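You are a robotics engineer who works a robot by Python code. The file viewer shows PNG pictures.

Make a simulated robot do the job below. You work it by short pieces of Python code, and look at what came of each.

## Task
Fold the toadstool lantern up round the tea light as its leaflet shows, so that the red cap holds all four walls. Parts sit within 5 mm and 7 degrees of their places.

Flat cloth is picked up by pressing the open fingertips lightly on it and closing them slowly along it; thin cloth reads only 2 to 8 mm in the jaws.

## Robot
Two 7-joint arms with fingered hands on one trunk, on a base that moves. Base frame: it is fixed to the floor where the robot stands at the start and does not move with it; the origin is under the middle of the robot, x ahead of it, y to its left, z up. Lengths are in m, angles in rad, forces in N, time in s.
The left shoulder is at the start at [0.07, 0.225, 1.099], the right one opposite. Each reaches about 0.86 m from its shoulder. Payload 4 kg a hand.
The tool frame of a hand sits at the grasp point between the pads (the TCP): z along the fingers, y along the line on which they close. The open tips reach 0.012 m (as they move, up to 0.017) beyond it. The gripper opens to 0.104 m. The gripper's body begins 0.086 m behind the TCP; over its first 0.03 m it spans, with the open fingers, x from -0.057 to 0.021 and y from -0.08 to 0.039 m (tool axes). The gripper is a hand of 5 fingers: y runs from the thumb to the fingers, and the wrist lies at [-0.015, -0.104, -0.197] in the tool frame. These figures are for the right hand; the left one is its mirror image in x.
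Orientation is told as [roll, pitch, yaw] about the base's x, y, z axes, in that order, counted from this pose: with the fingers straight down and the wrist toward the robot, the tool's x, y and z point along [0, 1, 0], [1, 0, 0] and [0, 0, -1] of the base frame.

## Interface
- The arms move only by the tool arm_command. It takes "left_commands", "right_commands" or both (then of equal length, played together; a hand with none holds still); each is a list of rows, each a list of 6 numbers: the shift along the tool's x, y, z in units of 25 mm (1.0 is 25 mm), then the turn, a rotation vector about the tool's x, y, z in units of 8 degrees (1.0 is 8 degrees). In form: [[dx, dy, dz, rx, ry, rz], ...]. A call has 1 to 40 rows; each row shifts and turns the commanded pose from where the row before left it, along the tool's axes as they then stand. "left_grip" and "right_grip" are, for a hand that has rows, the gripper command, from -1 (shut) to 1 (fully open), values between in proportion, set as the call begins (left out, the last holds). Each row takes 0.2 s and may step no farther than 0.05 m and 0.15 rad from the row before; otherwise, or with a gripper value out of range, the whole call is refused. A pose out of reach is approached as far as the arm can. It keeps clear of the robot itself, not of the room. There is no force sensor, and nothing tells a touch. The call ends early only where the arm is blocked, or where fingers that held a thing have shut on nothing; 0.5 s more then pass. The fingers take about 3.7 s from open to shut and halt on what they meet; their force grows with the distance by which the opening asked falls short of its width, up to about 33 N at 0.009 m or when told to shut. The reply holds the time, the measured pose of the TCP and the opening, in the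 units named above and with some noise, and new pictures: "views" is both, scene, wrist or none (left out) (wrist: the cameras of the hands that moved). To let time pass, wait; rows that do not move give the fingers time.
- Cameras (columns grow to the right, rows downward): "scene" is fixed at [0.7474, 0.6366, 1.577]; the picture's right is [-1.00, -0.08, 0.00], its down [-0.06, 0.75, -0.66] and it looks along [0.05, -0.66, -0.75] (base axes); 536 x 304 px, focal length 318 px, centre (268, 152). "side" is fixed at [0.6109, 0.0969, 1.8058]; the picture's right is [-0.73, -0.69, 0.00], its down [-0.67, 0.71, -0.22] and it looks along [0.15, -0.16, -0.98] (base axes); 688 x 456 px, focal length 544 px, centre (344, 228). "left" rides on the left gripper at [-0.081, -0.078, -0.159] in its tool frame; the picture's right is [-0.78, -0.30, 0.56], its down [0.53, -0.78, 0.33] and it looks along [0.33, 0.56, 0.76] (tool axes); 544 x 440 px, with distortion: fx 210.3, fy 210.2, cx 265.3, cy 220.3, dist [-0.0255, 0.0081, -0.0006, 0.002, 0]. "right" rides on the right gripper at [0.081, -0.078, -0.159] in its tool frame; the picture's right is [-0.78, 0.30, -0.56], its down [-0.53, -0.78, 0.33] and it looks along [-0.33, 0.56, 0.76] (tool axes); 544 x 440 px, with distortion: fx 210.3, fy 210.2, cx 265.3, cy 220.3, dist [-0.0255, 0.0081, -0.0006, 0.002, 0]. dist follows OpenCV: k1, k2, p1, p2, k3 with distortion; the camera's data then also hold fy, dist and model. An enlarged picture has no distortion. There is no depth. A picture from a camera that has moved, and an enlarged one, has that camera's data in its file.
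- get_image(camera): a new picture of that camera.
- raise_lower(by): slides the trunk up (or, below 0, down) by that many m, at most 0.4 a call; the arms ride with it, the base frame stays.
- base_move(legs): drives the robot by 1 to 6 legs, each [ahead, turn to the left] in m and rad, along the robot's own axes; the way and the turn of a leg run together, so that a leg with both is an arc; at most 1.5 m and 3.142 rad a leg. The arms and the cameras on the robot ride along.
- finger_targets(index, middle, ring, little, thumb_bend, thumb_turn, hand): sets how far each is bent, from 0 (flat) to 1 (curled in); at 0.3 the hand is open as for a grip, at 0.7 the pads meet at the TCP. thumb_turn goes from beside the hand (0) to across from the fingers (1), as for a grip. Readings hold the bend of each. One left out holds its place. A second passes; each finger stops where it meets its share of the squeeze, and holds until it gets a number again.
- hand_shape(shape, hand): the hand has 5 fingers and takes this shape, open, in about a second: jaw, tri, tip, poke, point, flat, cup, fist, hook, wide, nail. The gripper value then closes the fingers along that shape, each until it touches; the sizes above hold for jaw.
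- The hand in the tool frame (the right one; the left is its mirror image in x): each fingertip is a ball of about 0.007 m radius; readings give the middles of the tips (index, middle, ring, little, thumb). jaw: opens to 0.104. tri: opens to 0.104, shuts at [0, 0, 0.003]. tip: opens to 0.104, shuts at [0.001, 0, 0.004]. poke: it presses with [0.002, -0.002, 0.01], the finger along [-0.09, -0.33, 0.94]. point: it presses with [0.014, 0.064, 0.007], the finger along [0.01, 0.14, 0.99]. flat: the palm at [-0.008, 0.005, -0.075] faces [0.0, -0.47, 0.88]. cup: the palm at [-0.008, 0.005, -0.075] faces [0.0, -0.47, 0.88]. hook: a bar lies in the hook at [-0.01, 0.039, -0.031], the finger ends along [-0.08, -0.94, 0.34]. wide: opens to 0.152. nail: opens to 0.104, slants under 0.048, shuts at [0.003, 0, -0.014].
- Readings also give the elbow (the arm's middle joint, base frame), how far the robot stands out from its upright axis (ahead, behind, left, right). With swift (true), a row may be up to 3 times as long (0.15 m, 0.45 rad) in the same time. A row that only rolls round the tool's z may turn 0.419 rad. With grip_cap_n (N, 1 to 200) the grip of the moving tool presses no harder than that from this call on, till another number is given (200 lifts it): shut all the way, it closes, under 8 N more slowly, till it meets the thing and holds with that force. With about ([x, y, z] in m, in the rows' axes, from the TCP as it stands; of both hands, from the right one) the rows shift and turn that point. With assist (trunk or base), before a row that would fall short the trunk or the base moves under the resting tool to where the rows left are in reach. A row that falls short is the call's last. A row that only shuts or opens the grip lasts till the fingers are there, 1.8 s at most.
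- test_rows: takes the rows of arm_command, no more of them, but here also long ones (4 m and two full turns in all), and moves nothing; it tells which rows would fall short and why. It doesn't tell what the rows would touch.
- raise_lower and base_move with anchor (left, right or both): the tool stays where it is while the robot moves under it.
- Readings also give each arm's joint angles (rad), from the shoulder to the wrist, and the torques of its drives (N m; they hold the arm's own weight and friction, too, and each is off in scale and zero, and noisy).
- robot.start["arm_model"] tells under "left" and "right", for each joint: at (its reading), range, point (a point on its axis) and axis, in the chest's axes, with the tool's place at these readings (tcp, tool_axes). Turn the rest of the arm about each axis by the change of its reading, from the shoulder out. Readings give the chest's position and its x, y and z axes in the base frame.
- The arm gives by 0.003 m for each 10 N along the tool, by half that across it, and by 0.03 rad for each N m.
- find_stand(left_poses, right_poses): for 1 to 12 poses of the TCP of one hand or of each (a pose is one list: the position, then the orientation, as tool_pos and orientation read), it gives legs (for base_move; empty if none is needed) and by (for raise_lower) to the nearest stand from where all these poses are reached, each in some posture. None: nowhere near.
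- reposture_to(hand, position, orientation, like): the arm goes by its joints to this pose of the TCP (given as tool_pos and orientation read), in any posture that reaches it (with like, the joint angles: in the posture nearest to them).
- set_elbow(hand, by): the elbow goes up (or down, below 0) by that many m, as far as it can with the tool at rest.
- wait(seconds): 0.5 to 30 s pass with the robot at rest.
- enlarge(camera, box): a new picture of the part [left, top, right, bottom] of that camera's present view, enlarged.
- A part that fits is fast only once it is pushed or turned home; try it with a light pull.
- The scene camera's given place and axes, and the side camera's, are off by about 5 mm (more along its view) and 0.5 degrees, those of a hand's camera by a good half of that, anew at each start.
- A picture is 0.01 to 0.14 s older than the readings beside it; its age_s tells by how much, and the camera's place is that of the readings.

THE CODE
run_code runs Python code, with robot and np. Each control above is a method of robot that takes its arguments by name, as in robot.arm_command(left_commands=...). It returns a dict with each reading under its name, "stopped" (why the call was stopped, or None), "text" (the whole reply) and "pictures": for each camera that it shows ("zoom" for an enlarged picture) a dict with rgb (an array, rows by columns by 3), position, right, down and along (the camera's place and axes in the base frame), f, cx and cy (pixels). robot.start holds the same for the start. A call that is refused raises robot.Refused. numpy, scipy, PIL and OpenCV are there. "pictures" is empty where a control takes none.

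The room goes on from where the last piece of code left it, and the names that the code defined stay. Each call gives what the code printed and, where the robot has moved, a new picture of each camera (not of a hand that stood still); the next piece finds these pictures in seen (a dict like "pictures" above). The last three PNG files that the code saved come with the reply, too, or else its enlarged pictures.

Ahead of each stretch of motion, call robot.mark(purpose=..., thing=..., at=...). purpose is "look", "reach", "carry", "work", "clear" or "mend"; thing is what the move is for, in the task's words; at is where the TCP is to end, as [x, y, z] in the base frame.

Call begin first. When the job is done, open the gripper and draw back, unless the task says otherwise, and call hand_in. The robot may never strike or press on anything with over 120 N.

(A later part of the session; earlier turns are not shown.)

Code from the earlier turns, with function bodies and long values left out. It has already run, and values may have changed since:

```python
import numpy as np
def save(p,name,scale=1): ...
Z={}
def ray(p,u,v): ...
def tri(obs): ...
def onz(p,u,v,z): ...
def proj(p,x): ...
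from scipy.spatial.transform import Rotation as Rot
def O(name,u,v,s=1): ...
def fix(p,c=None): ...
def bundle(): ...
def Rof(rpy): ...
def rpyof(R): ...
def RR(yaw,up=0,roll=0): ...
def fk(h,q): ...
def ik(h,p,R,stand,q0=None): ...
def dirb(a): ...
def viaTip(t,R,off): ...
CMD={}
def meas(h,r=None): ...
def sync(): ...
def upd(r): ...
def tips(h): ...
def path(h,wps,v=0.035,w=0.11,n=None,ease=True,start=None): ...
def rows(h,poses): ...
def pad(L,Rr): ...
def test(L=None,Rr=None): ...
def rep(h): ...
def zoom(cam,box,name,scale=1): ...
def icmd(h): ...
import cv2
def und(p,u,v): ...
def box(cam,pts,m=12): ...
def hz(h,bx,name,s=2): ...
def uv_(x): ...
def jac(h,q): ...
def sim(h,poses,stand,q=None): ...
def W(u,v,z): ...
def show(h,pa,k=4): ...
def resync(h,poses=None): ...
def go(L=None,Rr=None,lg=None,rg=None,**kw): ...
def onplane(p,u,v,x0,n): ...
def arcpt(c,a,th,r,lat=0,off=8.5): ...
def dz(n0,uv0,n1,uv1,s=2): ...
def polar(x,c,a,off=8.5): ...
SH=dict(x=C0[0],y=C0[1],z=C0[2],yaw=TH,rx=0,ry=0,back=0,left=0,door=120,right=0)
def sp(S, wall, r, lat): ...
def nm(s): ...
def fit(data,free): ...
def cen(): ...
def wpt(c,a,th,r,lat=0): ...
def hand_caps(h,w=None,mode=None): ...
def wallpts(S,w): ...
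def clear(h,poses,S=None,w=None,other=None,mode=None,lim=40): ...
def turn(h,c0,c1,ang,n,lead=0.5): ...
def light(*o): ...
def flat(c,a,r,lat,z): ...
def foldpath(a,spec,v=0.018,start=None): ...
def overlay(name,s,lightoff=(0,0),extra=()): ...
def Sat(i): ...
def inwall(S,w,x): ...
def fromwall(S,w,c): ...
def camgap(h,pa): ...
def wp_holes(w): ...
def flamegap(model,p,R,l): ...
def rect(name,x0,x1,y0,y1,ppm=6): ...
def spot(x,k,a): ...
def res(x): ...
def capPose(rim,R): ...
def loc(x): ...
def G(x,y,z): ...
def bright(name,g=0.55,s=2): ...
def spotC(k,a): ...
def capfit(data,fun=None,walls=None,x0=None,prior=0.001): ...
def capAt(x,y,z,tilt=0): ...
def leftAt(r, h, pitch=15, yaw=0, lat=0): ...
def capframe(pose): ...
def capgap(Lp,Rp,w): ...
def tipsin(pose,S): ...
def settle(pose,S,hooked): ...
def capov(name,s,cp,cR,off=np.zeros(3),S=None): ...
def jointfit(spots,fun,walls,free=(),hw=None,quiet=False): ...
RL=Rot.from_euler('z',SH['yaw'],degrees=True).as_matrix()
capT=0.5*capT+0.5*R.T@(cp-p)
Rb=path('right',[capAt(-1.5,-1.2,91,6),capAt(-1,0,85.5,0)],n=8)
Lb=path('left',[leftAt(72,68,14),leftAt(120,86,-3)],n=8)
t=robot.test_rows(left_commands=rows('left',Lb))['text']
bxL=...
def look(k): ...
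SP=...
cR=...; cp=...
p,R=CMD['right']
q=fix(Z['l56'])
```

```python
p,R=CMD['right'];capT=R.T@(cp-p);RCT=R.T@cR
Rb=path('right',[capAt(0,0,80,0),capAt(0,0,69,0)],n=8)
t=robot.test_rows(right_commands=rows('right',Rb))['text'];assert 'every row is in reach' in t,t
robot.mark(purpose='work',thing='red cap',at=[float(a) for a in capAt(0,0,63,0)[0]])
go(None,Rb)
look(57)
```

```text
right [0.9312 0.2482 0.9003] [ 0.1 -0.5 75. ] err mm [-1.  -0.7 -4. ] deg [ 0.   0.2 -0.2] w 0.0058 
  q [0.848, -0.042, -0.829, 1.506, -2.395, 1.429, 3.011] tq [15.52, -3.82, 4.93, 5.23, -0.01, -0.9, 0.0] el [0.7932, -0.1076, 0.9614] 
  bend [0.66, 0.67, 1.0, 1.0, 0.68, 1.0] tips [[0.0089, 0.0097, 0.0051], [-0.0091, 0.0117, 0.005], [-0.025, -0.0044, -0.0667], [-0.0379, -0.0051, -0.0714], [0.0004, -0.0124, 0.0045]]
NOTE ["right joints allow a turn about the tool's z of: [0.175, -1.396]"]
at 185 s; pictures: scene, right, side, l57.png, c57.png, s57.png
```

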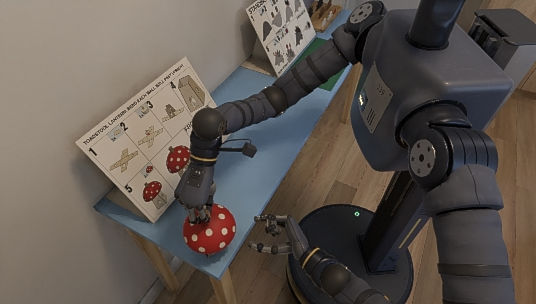

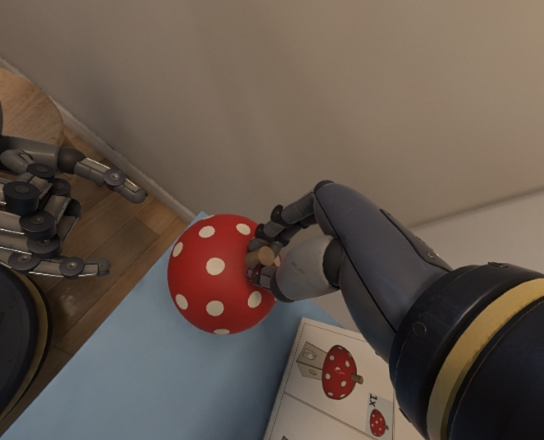

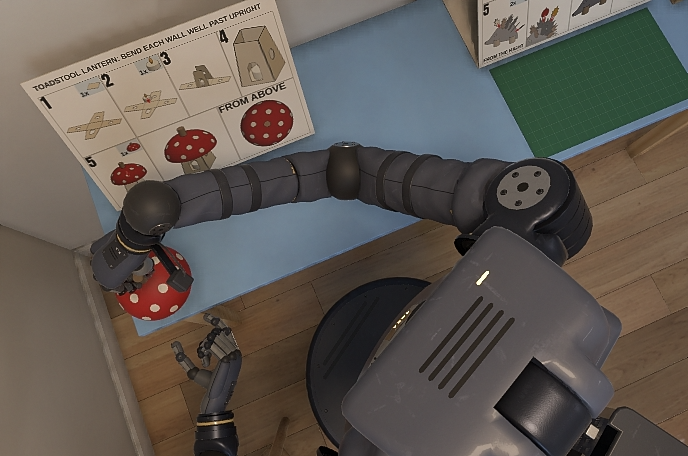

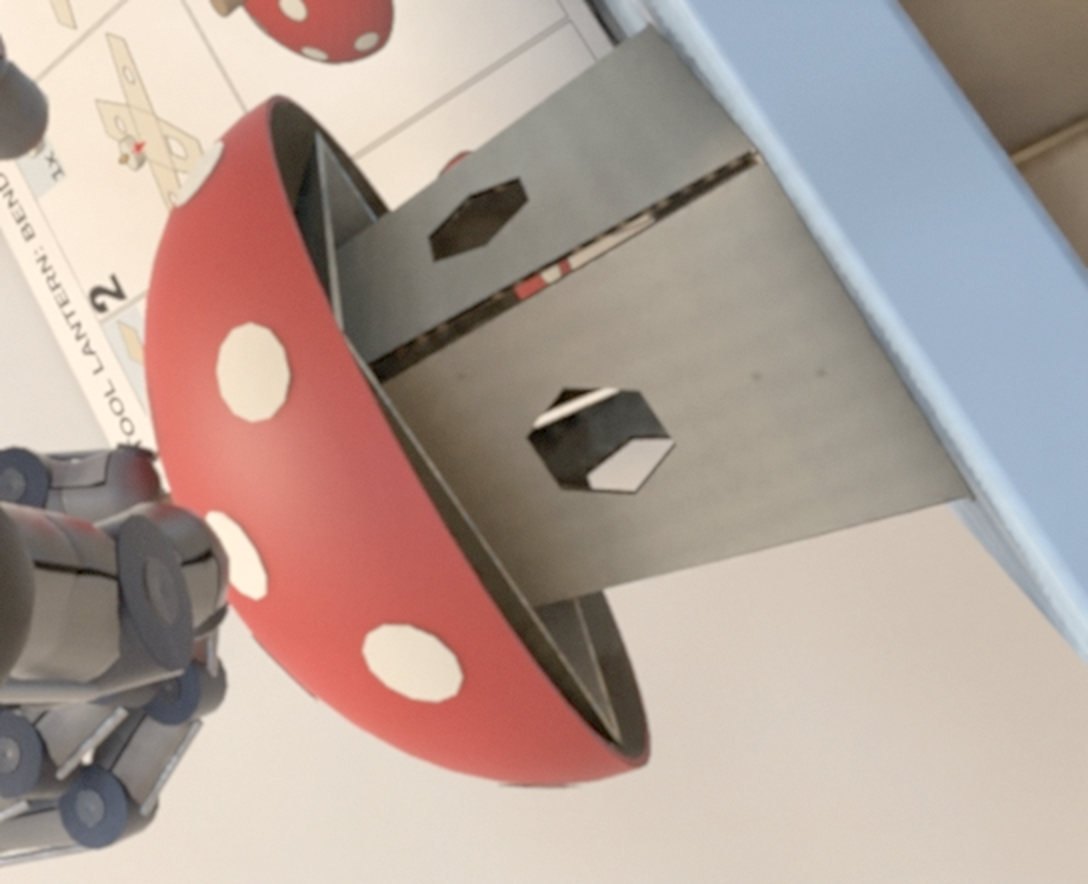

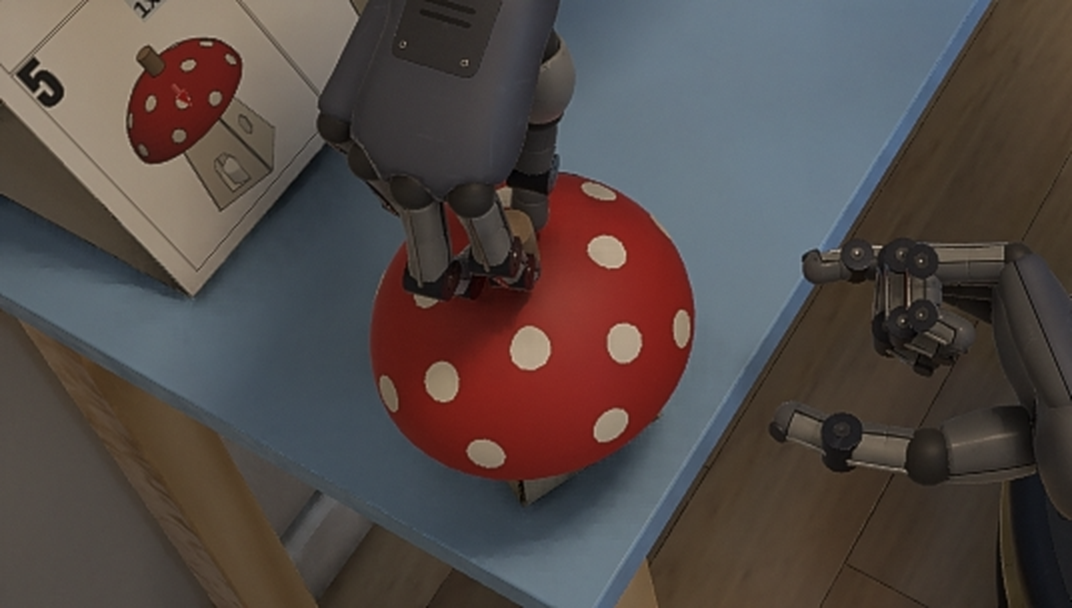

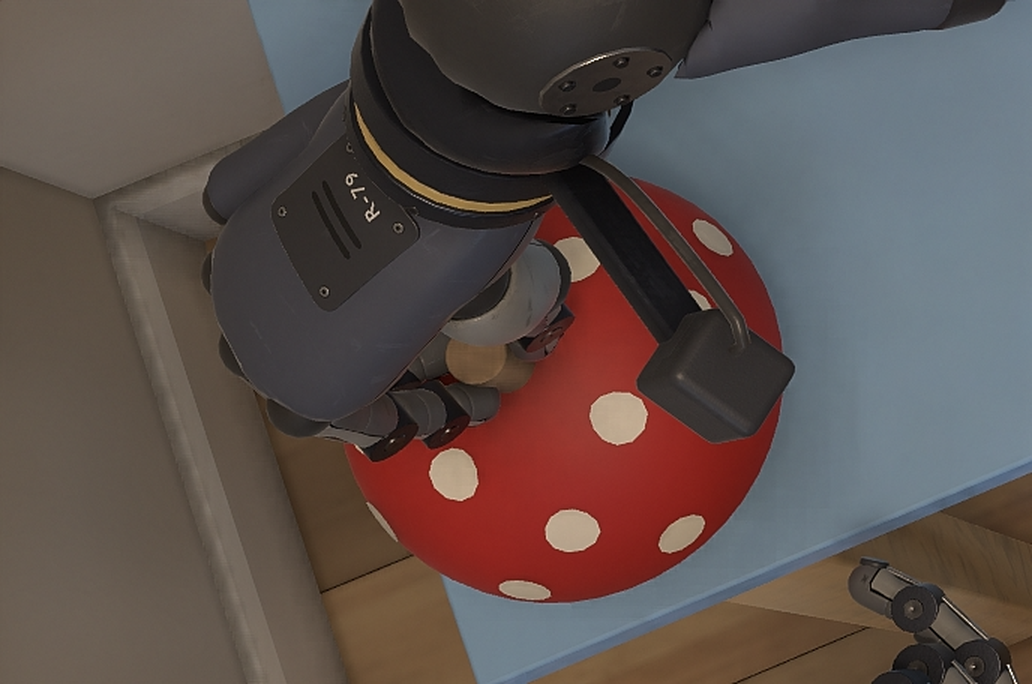

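```python
SP={'l57':[(2,-22.5,253,372),(2,-67.5,412,663)],
'c57':[(0,0,606,251),(0,-90,530,348),(1,-45,624,342),(1,-135,441,381),(1,45,599,191),(2,-22.5,682,328),(2,-67.5,611,425),(2,-112.5,485,453),(2,-157.5,388,393)],
's57':[(0,0,618,418),(0,-90,453,474),(1,-45,572,530),(2,-22.5,682,533),(2,67.5,713,237),(2,-67.5,525,590)]}
SH.update(back=96,left=96,right=96,door=96)
cp,cR=jointfit(SP,{'l57':[(315,615,733),(135,320,137),(45,340,329)]},{'l57':{'leftB+':(652,28),'leftB-':(759,157),'backB-':(968,500)},'c57':{'backB-':(527,503)}})
p,R=CMD['right'];print(capT,R.T@(cp-p))
hz('left',[315,215,400,300],'l57a');bright('l57a',.6)
hz('right',[130,200,293,349],'r57')
```

```text
rim [-0.9  1.1 67.8] cmd [ 0.  0. 69.] rot [-0.2  0.3 -0.3] funnel [44.   0.3  0.3] offs ['left', 'scene', 'side'] [-1.4  0.  -1.  -0.2  0.2 -0.2  0.4  0.2  0.2] rms 0.32
[-0.0001  0.0022  0.0733] [-0.0003  0.0008  0.0745]
at 185 s; pictures: l57a.png, r57.png
```

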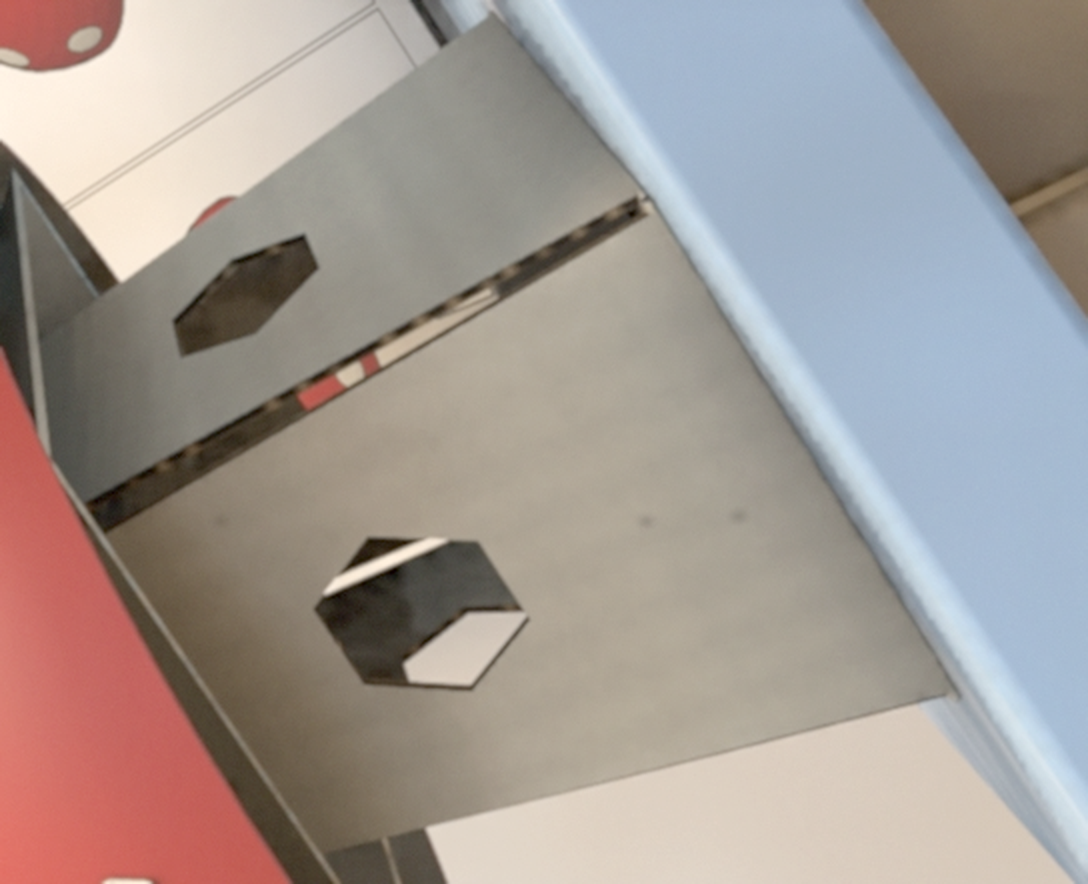

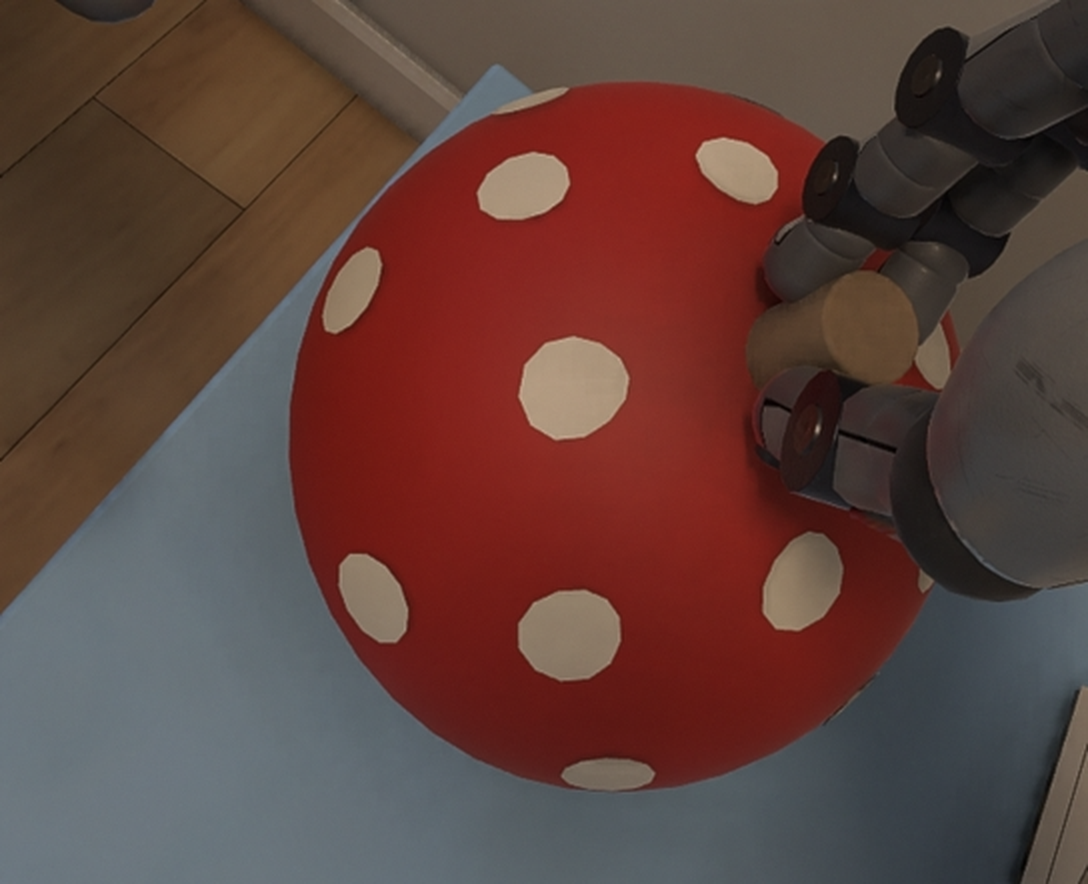

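```python
p,R=CMD['right'];capT=R.T@(cp-p);RCT=R.T@cR
Rb=path('right',[capAt(-.2,.2,62,0)],n=5)
t=robot.test_rows(right_commands=rows('right',Rb))['text'];assert 'every row is in reach' in t,t
go(None,Rb)
hz('left',bxL,'l58');bright('l58',.6)
zoom('scene',[165,175,255,275],'c58',2)
hz('right',[130,200,293,349],'r58')
```

```text
right [0.9324 0.2502 0.8996] [-0.2 -0.5 75.5] err mm [-0.4  0.3  1. ] deg [-0.1 -0.4 -0. ] w 0.0059 
  q [0.857, -0.037, -0.843, 1.494, -2.379, 1.41, 3.004] tq [13.11, -3.14, 3.71, 3.77, 0.08, -0.43, -0.07] el [0.7991, -0.1102, 0.9626] 
  bend [0.67, 0.67, 1.0, 1.0, 0.68, 1.0] tips [[0.0094, 0.0097, 0.0043], [-0.0084, 0.0108, 0.0034], [-0.025, -0.0044, -0.0667], [-0.0379, -0.0051, -0.0714], [0.0004, -0.0124, 0.0045]]
NOTE ["right joints allow a turn about the tool's z of: [0.175, -1.396]"]
at 186 s; pictures: scene, side, l58.png, c58.png, r58.png
```

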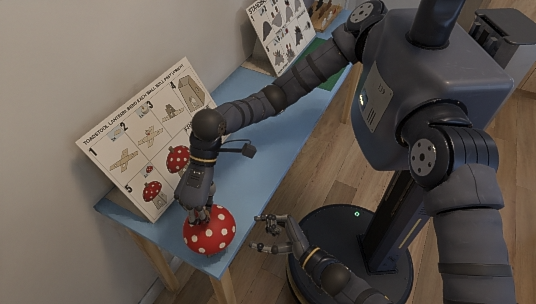

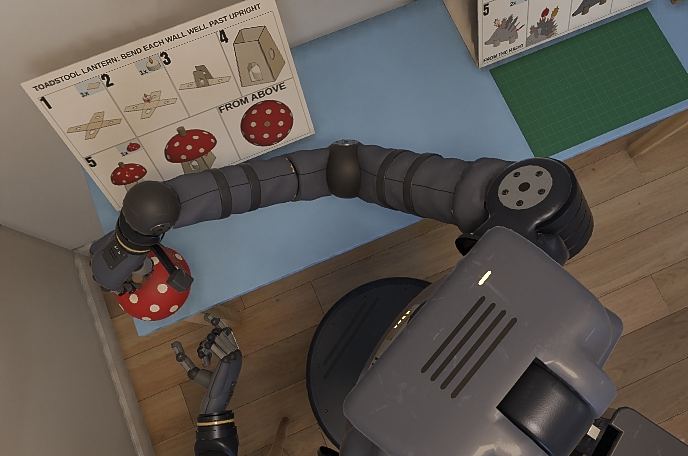

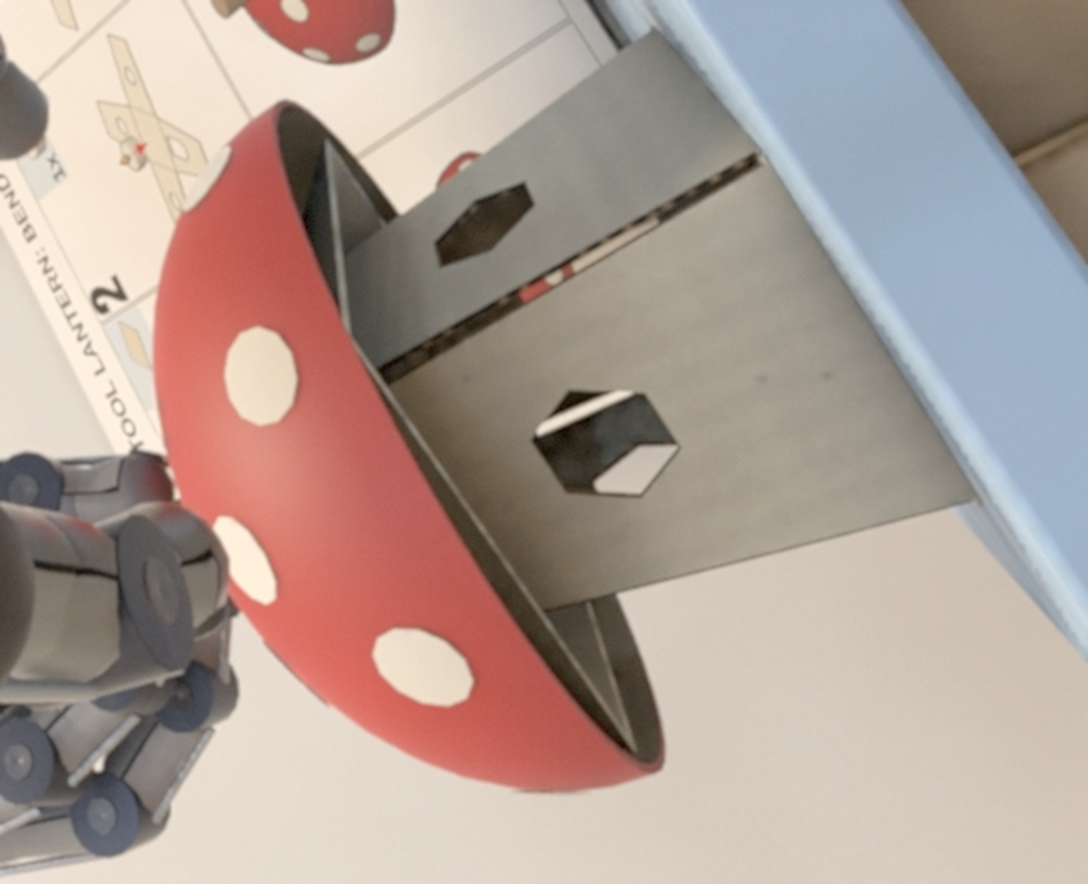

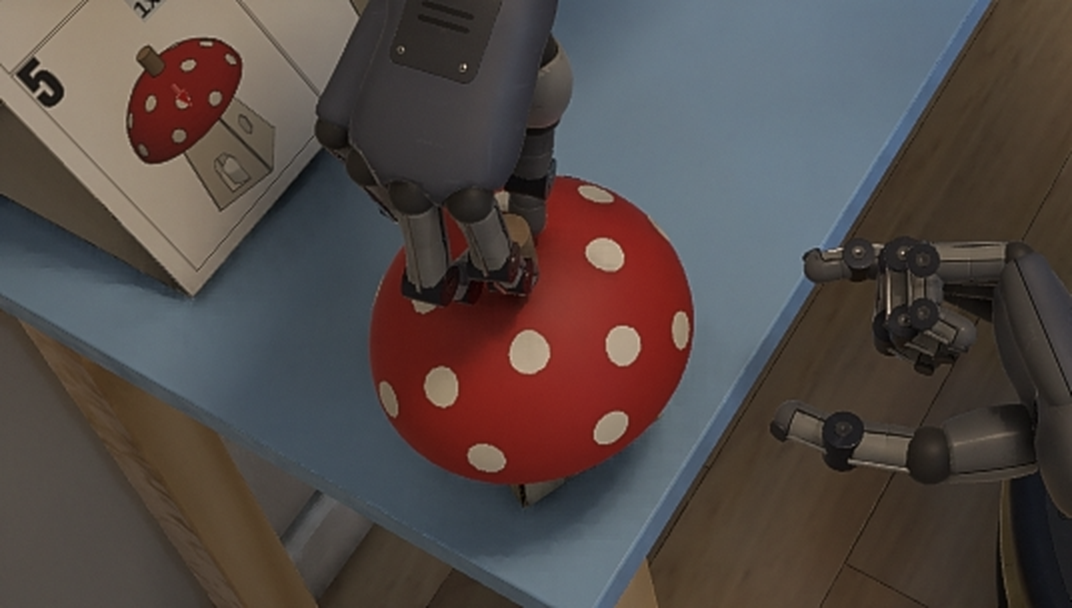

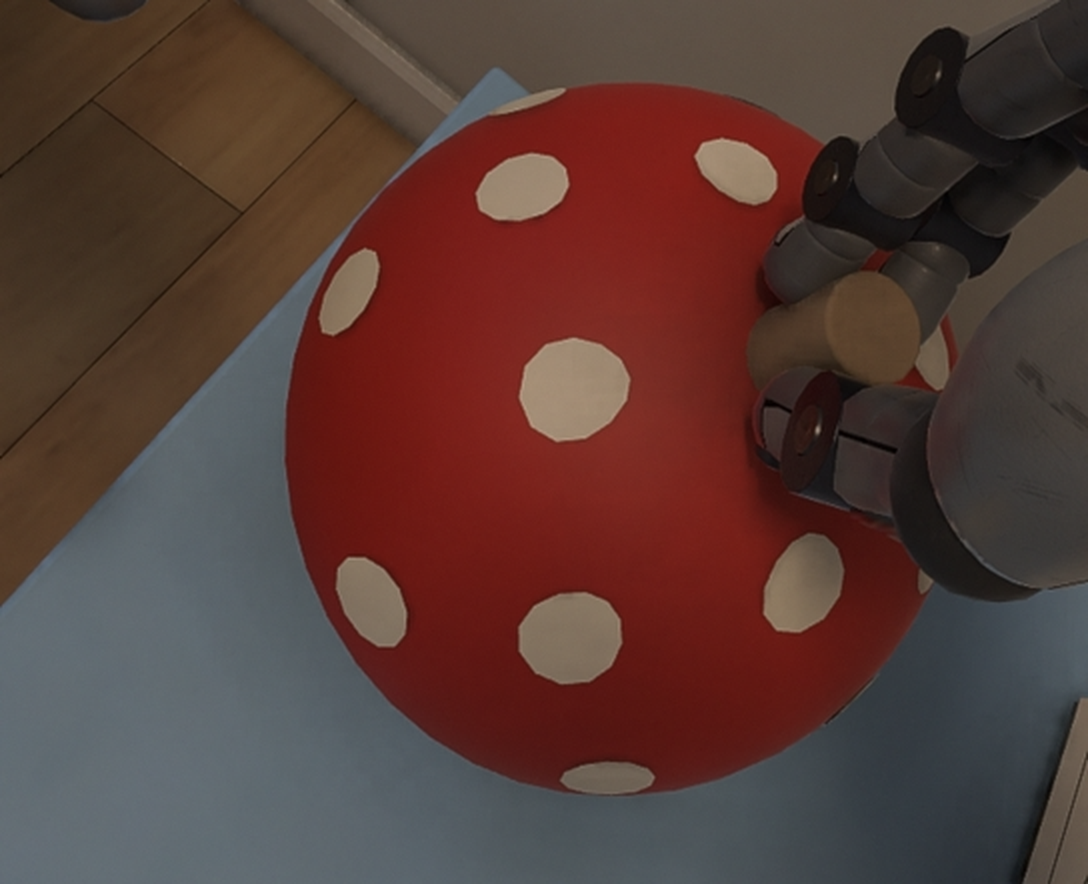

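```python
SP={'l58':[(2,-22.5,261,375),(2,-67.5,423,667)],
'c58':[(0,0,604,254),(0,-90,529,352),(1,-45,623,345),(1,-135,441,386),(1,45,596,194),(2,-22.5,681,330),(2,-67.5,611,428),(2,-112.5,486,457),(2,-157.5,388,399)]}
cp,cR=jointfit(SP,{'l58':[(315,630,741),(135,329,143),(45,349,333)]},{'l58':{'leftB+':(654,29),'leftB-':(761,159),'backB-':(971,502)},'c58':{'backB-':(527,504)}})
cp1=G(-25.8,-15.4,99.9)+np.array([-2.3,-1.3,.3])/1000;cR1=RL@Rot.from_rotvec(np.radians([9.7,-8.3,1.2])).as_matrix()
q=fix(Z['l51a']);n=cR1@dirb(45)
for uv in[(412,226),(397,466),(383,491)]:
    o,d=ray(q,uv[0]/2,uv[1]/2);t=((cp1-o)@n)/(d@n);print((cR1.T@(o+d*t-cp1)*1000).round(1))
```

```text
rim [-0.3  0.1 66.5] cmd [-0.2  0.2 62. ] rot [0.1 0.2 0.3] funnel [44.1  0.2  0.3] offs ['left', 'scene'] [-1.4  0.4 -1.  -0.1  0.3 -0.2] rms 0.29
[-43.6  43.6   0.1]
[-26.2  26.2  21.5]
[-25.5  25.5  26.2]
at 186 s; pictures: none, as the robot has not moved
```

```python
Rb=path('right',[capAt(-.2,.2,59.5,0)],n=3)
go(None,Rb)
hz('left',bxL,'l59');bright('l59',.6)
hz('right',[130,200,293,349],'r59')
def cent(name,uv,r=40):
    a=np.asarray(Z[name]['rgb']).astype(float);g=a[...,1];u,v=int(uv[0]/2),int(uv[1]/2)
    m=(g>0.62*g[v,u]).astype(np.uint8);n,lab=cv2.connectedComponents(m);ys,xs=np.nonzero(lab==lab[v,u]);return np.round([2*xs.mean()+.5,2*ys.mean()+.5],1),len(xs)
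for n in('l58','l59'): print(n,cent(n,(261,375)),cent(n,(423,667)))
for n in('r57','r58','r59'): print(n,cent(n,(574,389)),cent(n,(371,602)))
```

```text
right [0.932  0.2507 0.8994] [-0.2 -0.9 75.5] err mm [-0.8  0.8  3.3] deg [ 0.3 -0.5  0. ] w 0.006 
  q [0.853, -0.037, -0.843, 1.496, -2.382, 1.407, 3.004] tq [11.62, -2.54, 2.5, 2.87, 0.09, -0.04, -0.04] el [0.7991, -0.1102, 0.9626] 
  bend [0.67, 0.67, 1.0, 1.0, 0.68, 1.0] tips [[0.0094, 0.0097, 0.0043], [-0.0084, 0.0108, 0.0034], [-0.025, -0.0044, -0.0667], [-0.0379, -0.0051, -0.0714], [0.0004, -0.0132, 0.0041]]
NOTE ["right joints allow a turn about the tool's z of: [0.175, -1.396]"]
l58 (array([259.6, 376.4]), 1395) (array([422.3, 666.7]), 1376)
l59 (array([260.7, 376.6]), 1393) (array([423.4, 667.6]), 1389)
r57 (array([572.3, 387.4]), 2155) (array([373. , 597.4]), 1095)
r58 (array([572.8, 388.7]), 2175) (array([371.3, 601.1]), 1127)
r59 (array([573.6, 389.7]), 2184) (array([371.8, 603. ]), 1141)
at 187 s; pictures: scene, side, l59.png, r59.png
```

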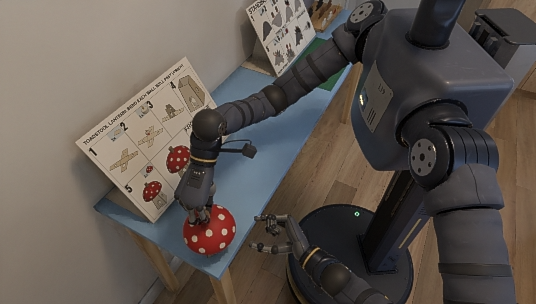

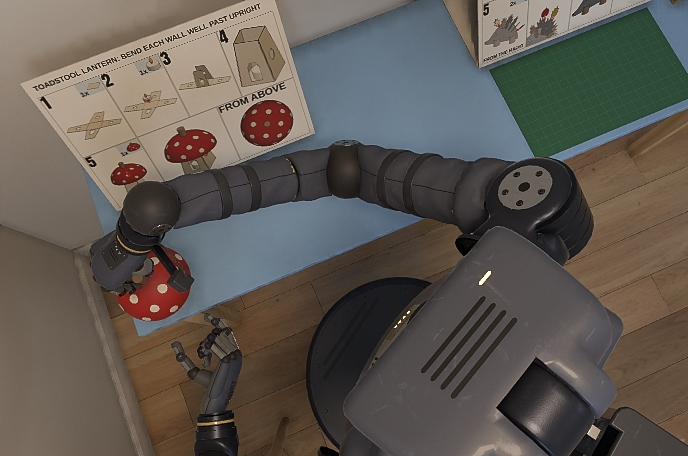

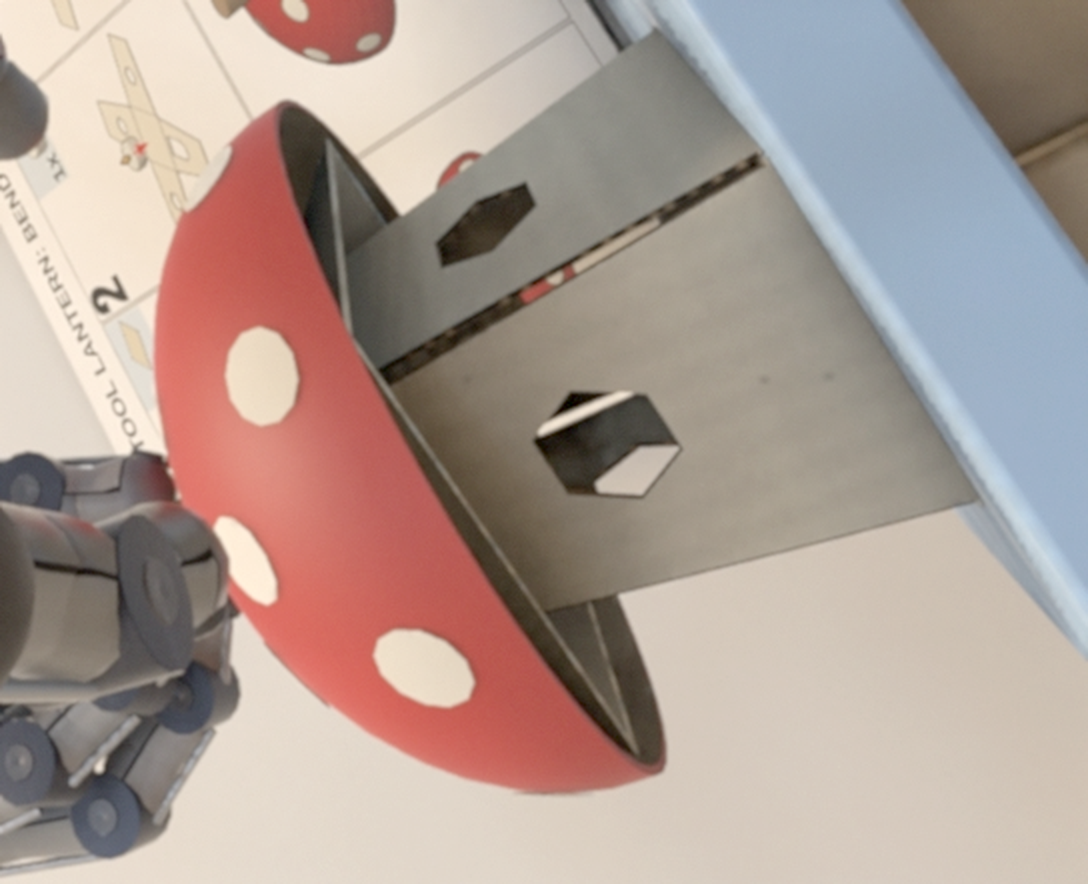

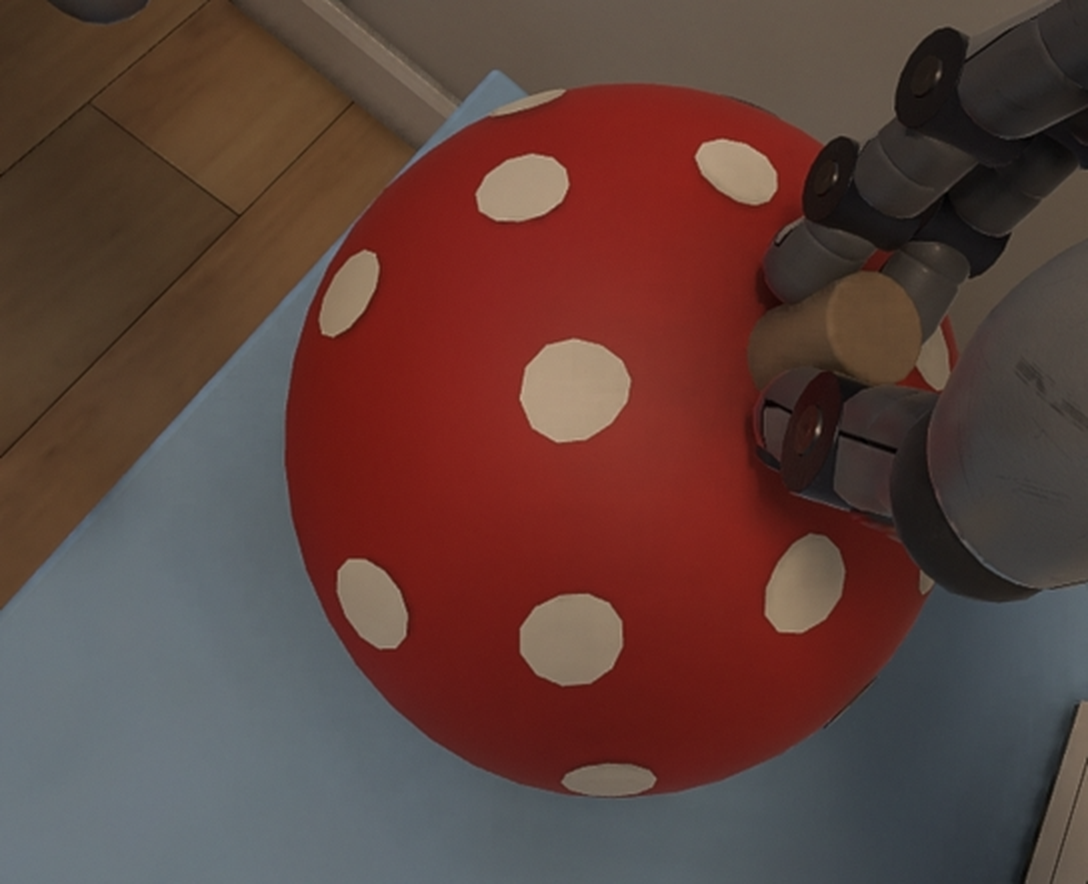

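```python
Rb=path('right',[capAt(-.2,.2,68.5,0)],n=4)
robot.mark(purpose='work',thing='red cap',at=[float(a) for a in Rb[-1][0]])
go(None,Rb)
hz('left',bxL,'l60');bright('l60',.6)
for n in('l59','l60'): print(n,cent(n,(255,378)),cent(n,(418,670)))
```

```text
right [0.9308 0.2497 0.9029] [-0.1 -0.3 75.5] err mm [-2.  -0.2 -2.2] deg [-0.3 -0.3 -0. ] w 0.006 
  q [0.86, -0.037, -0.84, 1.501, -2.375, 1.422, 3.009] tq [16.18, -3.68, 5.23, 5.09, 0.08, -0.78, -0.03] el [0.7991, -0.108, 0.9655] 
  bend [0.67, 0.67, 1.0, 1.0, 0.68, 1.0] tips [[0.0094, 0.0097, 0.0043], [-0.0083, 0.0121, 0.0027], [-0.025, -0.0044, -0.0667], [-0.0379, -0.0051, -0.0714], [0.0007, -0.0128, 0.0043]]
NOTE ["right joints allow a turn about the tool's z of: [0.175, -1.396]"]
l59 (array([260.8, 376.5]), 1384) (array([423.4, 667.6]), 1389)
l60 (array([243.4, 377.7]), 1379) (array([401.1, 669. ]), 1378)
at 188 s; pictures: scene, right, side, l60.png
```

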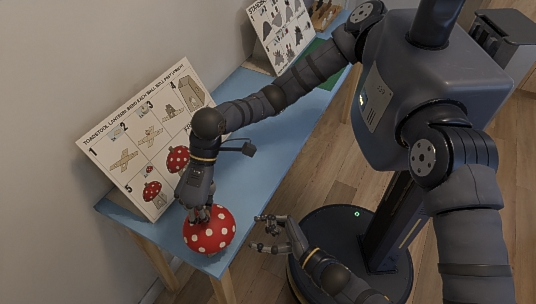

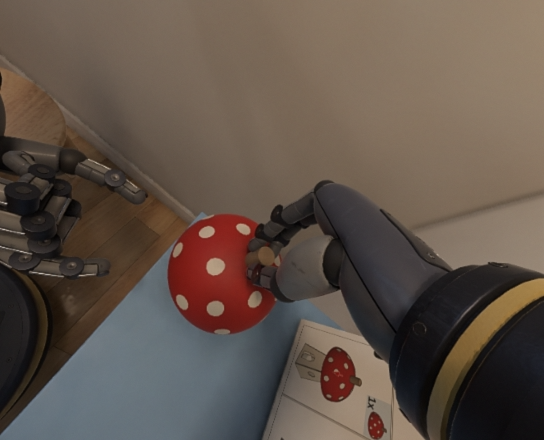

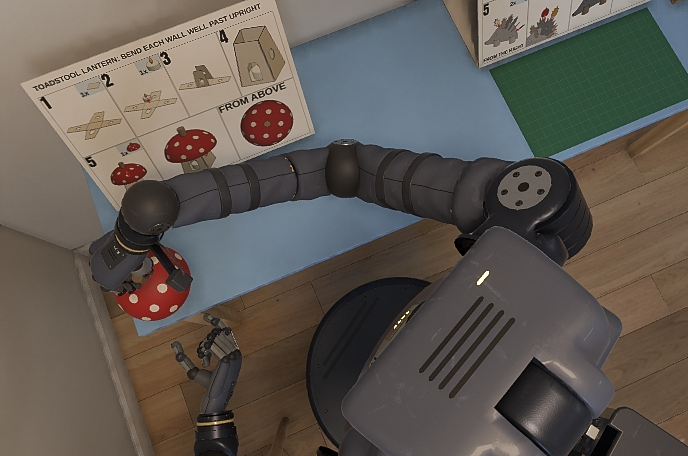

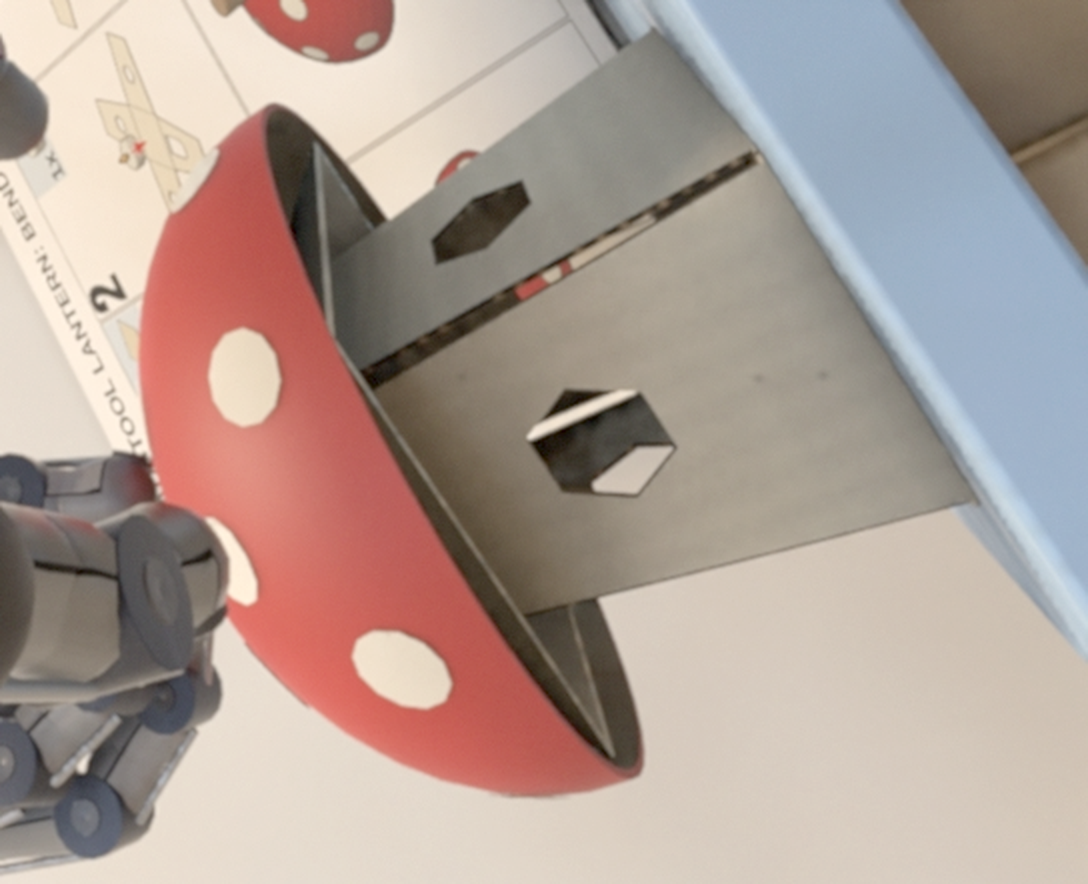

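```python
zoom('scene',[135,165,180,212],'lf5',2)
hz('right',[295,335,375,410],'lf5r')
zoom('side',[20,0,320,215],'lfall',2)
```

```text
at 188 s; pictures: lf5.png, lf5r.png, lfall.png
```

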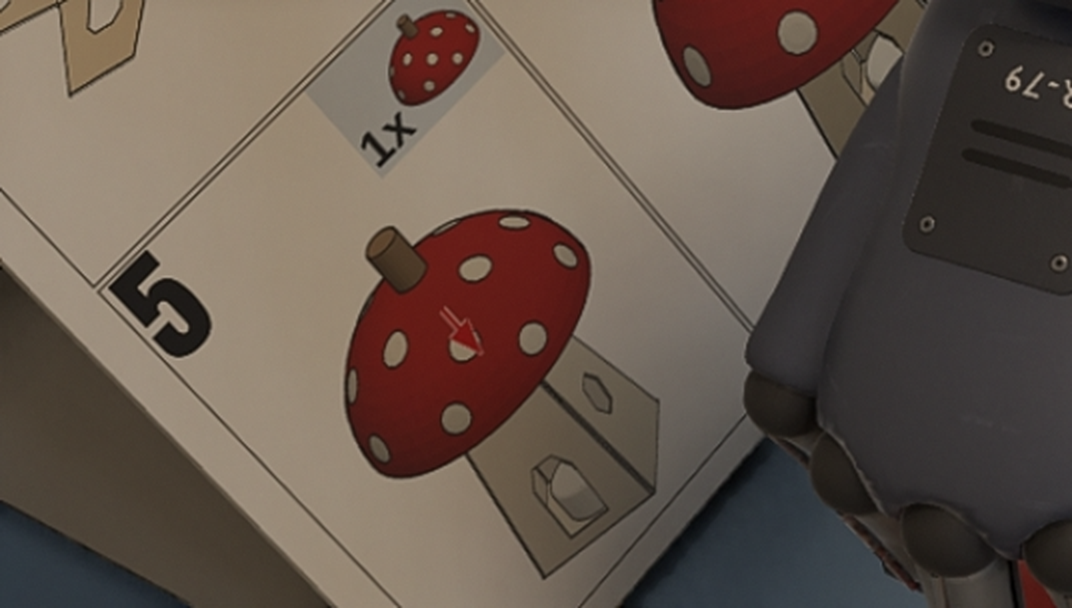

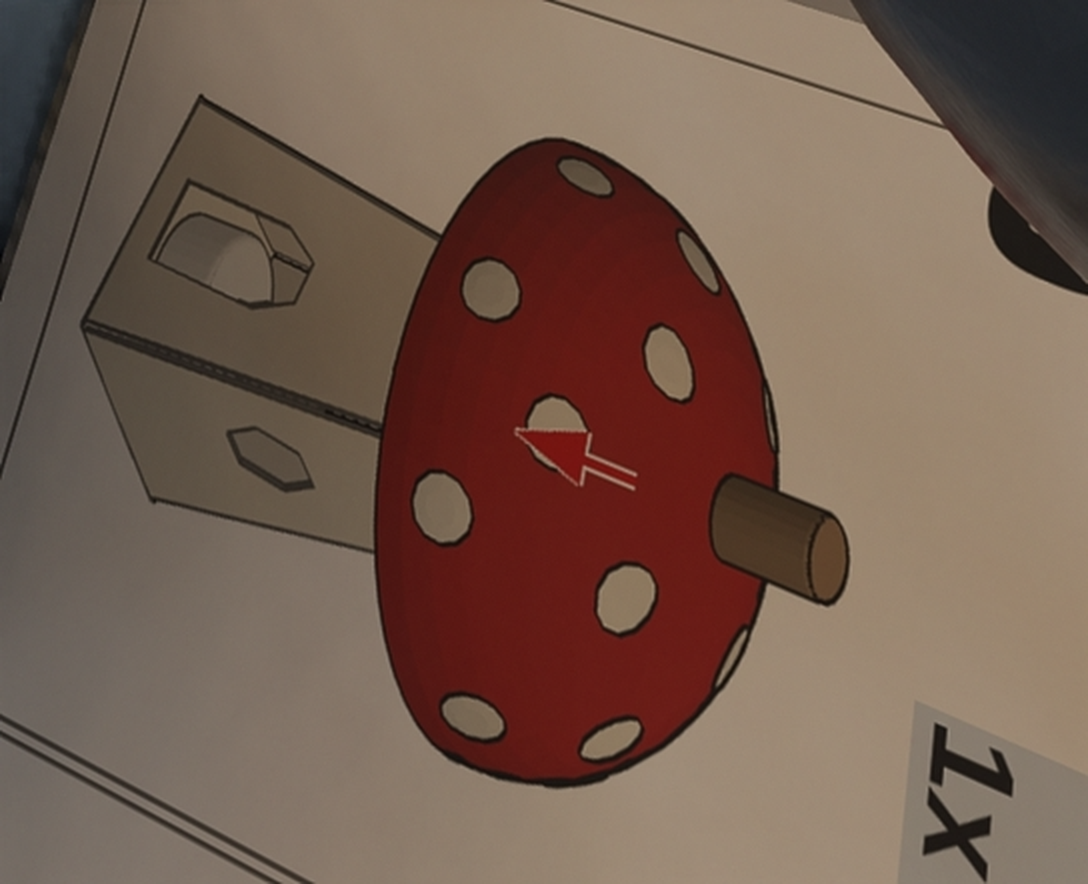

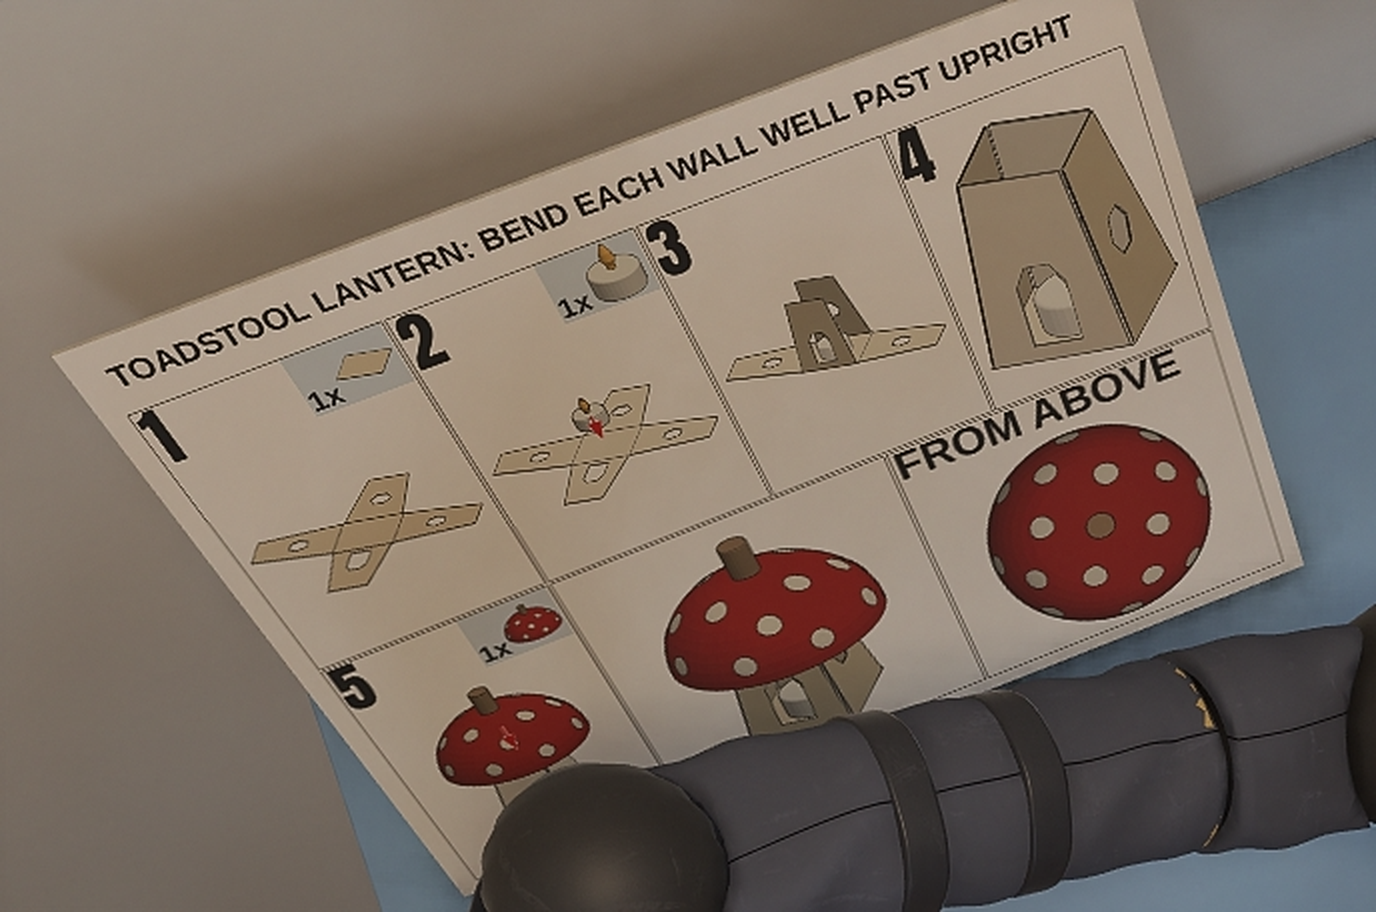

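```python
pa=capAt(-.7,.2,57,0);pb=capAt(-.9,0,64,0)
Rb=path('right',[pa],n=5);Rb+=[pa]+path('right',[pb],n=3,start=pa)
t=robot.test_rows(right_commands=rows('right',Rb))['text'];assert 'every row is in reach' in t,t
robot.mark(purpose='work',thing='red cap',at=[float(a) for a in pb[0]])
go(None,Rb)
hz('left',bxL,'l61');bright('l61',.6)
for n in('l58','l61'): print(n,cent(n,(255,378)),cent(n,(418,670)))
```

```text
right [0.9321 0.2503 0.9002] [-0.2 -0.5 75.6] err mm [-1.3  0.8 -0.4] deg [-0.1 -0.4  0.1] w 0.0061 
  q [0.857, -0.037, -0.841, 1.494, -2.379, 1.412, 3.004] tq [15.1, -3.9, 4.49, 3.84, 0.01, -0.5, -0.03] el [0.799, -0.1071, 0.9621] 
  bend [0.67, 0.67, 1.0, 1.0, 0.68, 1.0] tips [[0.0094, 0.0097, 0.0043], [-0.0083, 0.0121, 0.0027], [-0.025, -0.0044, -0.0667], [-0.0379, -0.0051, -0.0714], [-0.0002, -0.0132, 0.0033]]
NOTE ["right joints allow a turn about the tool's z of: [0.175, -1.396]"]
l58 (array([259.7, 376.5]), 1391) (array([422.3, 666.7]), 1376)
l61 (array([258.9, 374.3]), 1379) (array([419.7, 664.7]), 1371)
at 190 s; pictures: scene, right, side, l61.png
```

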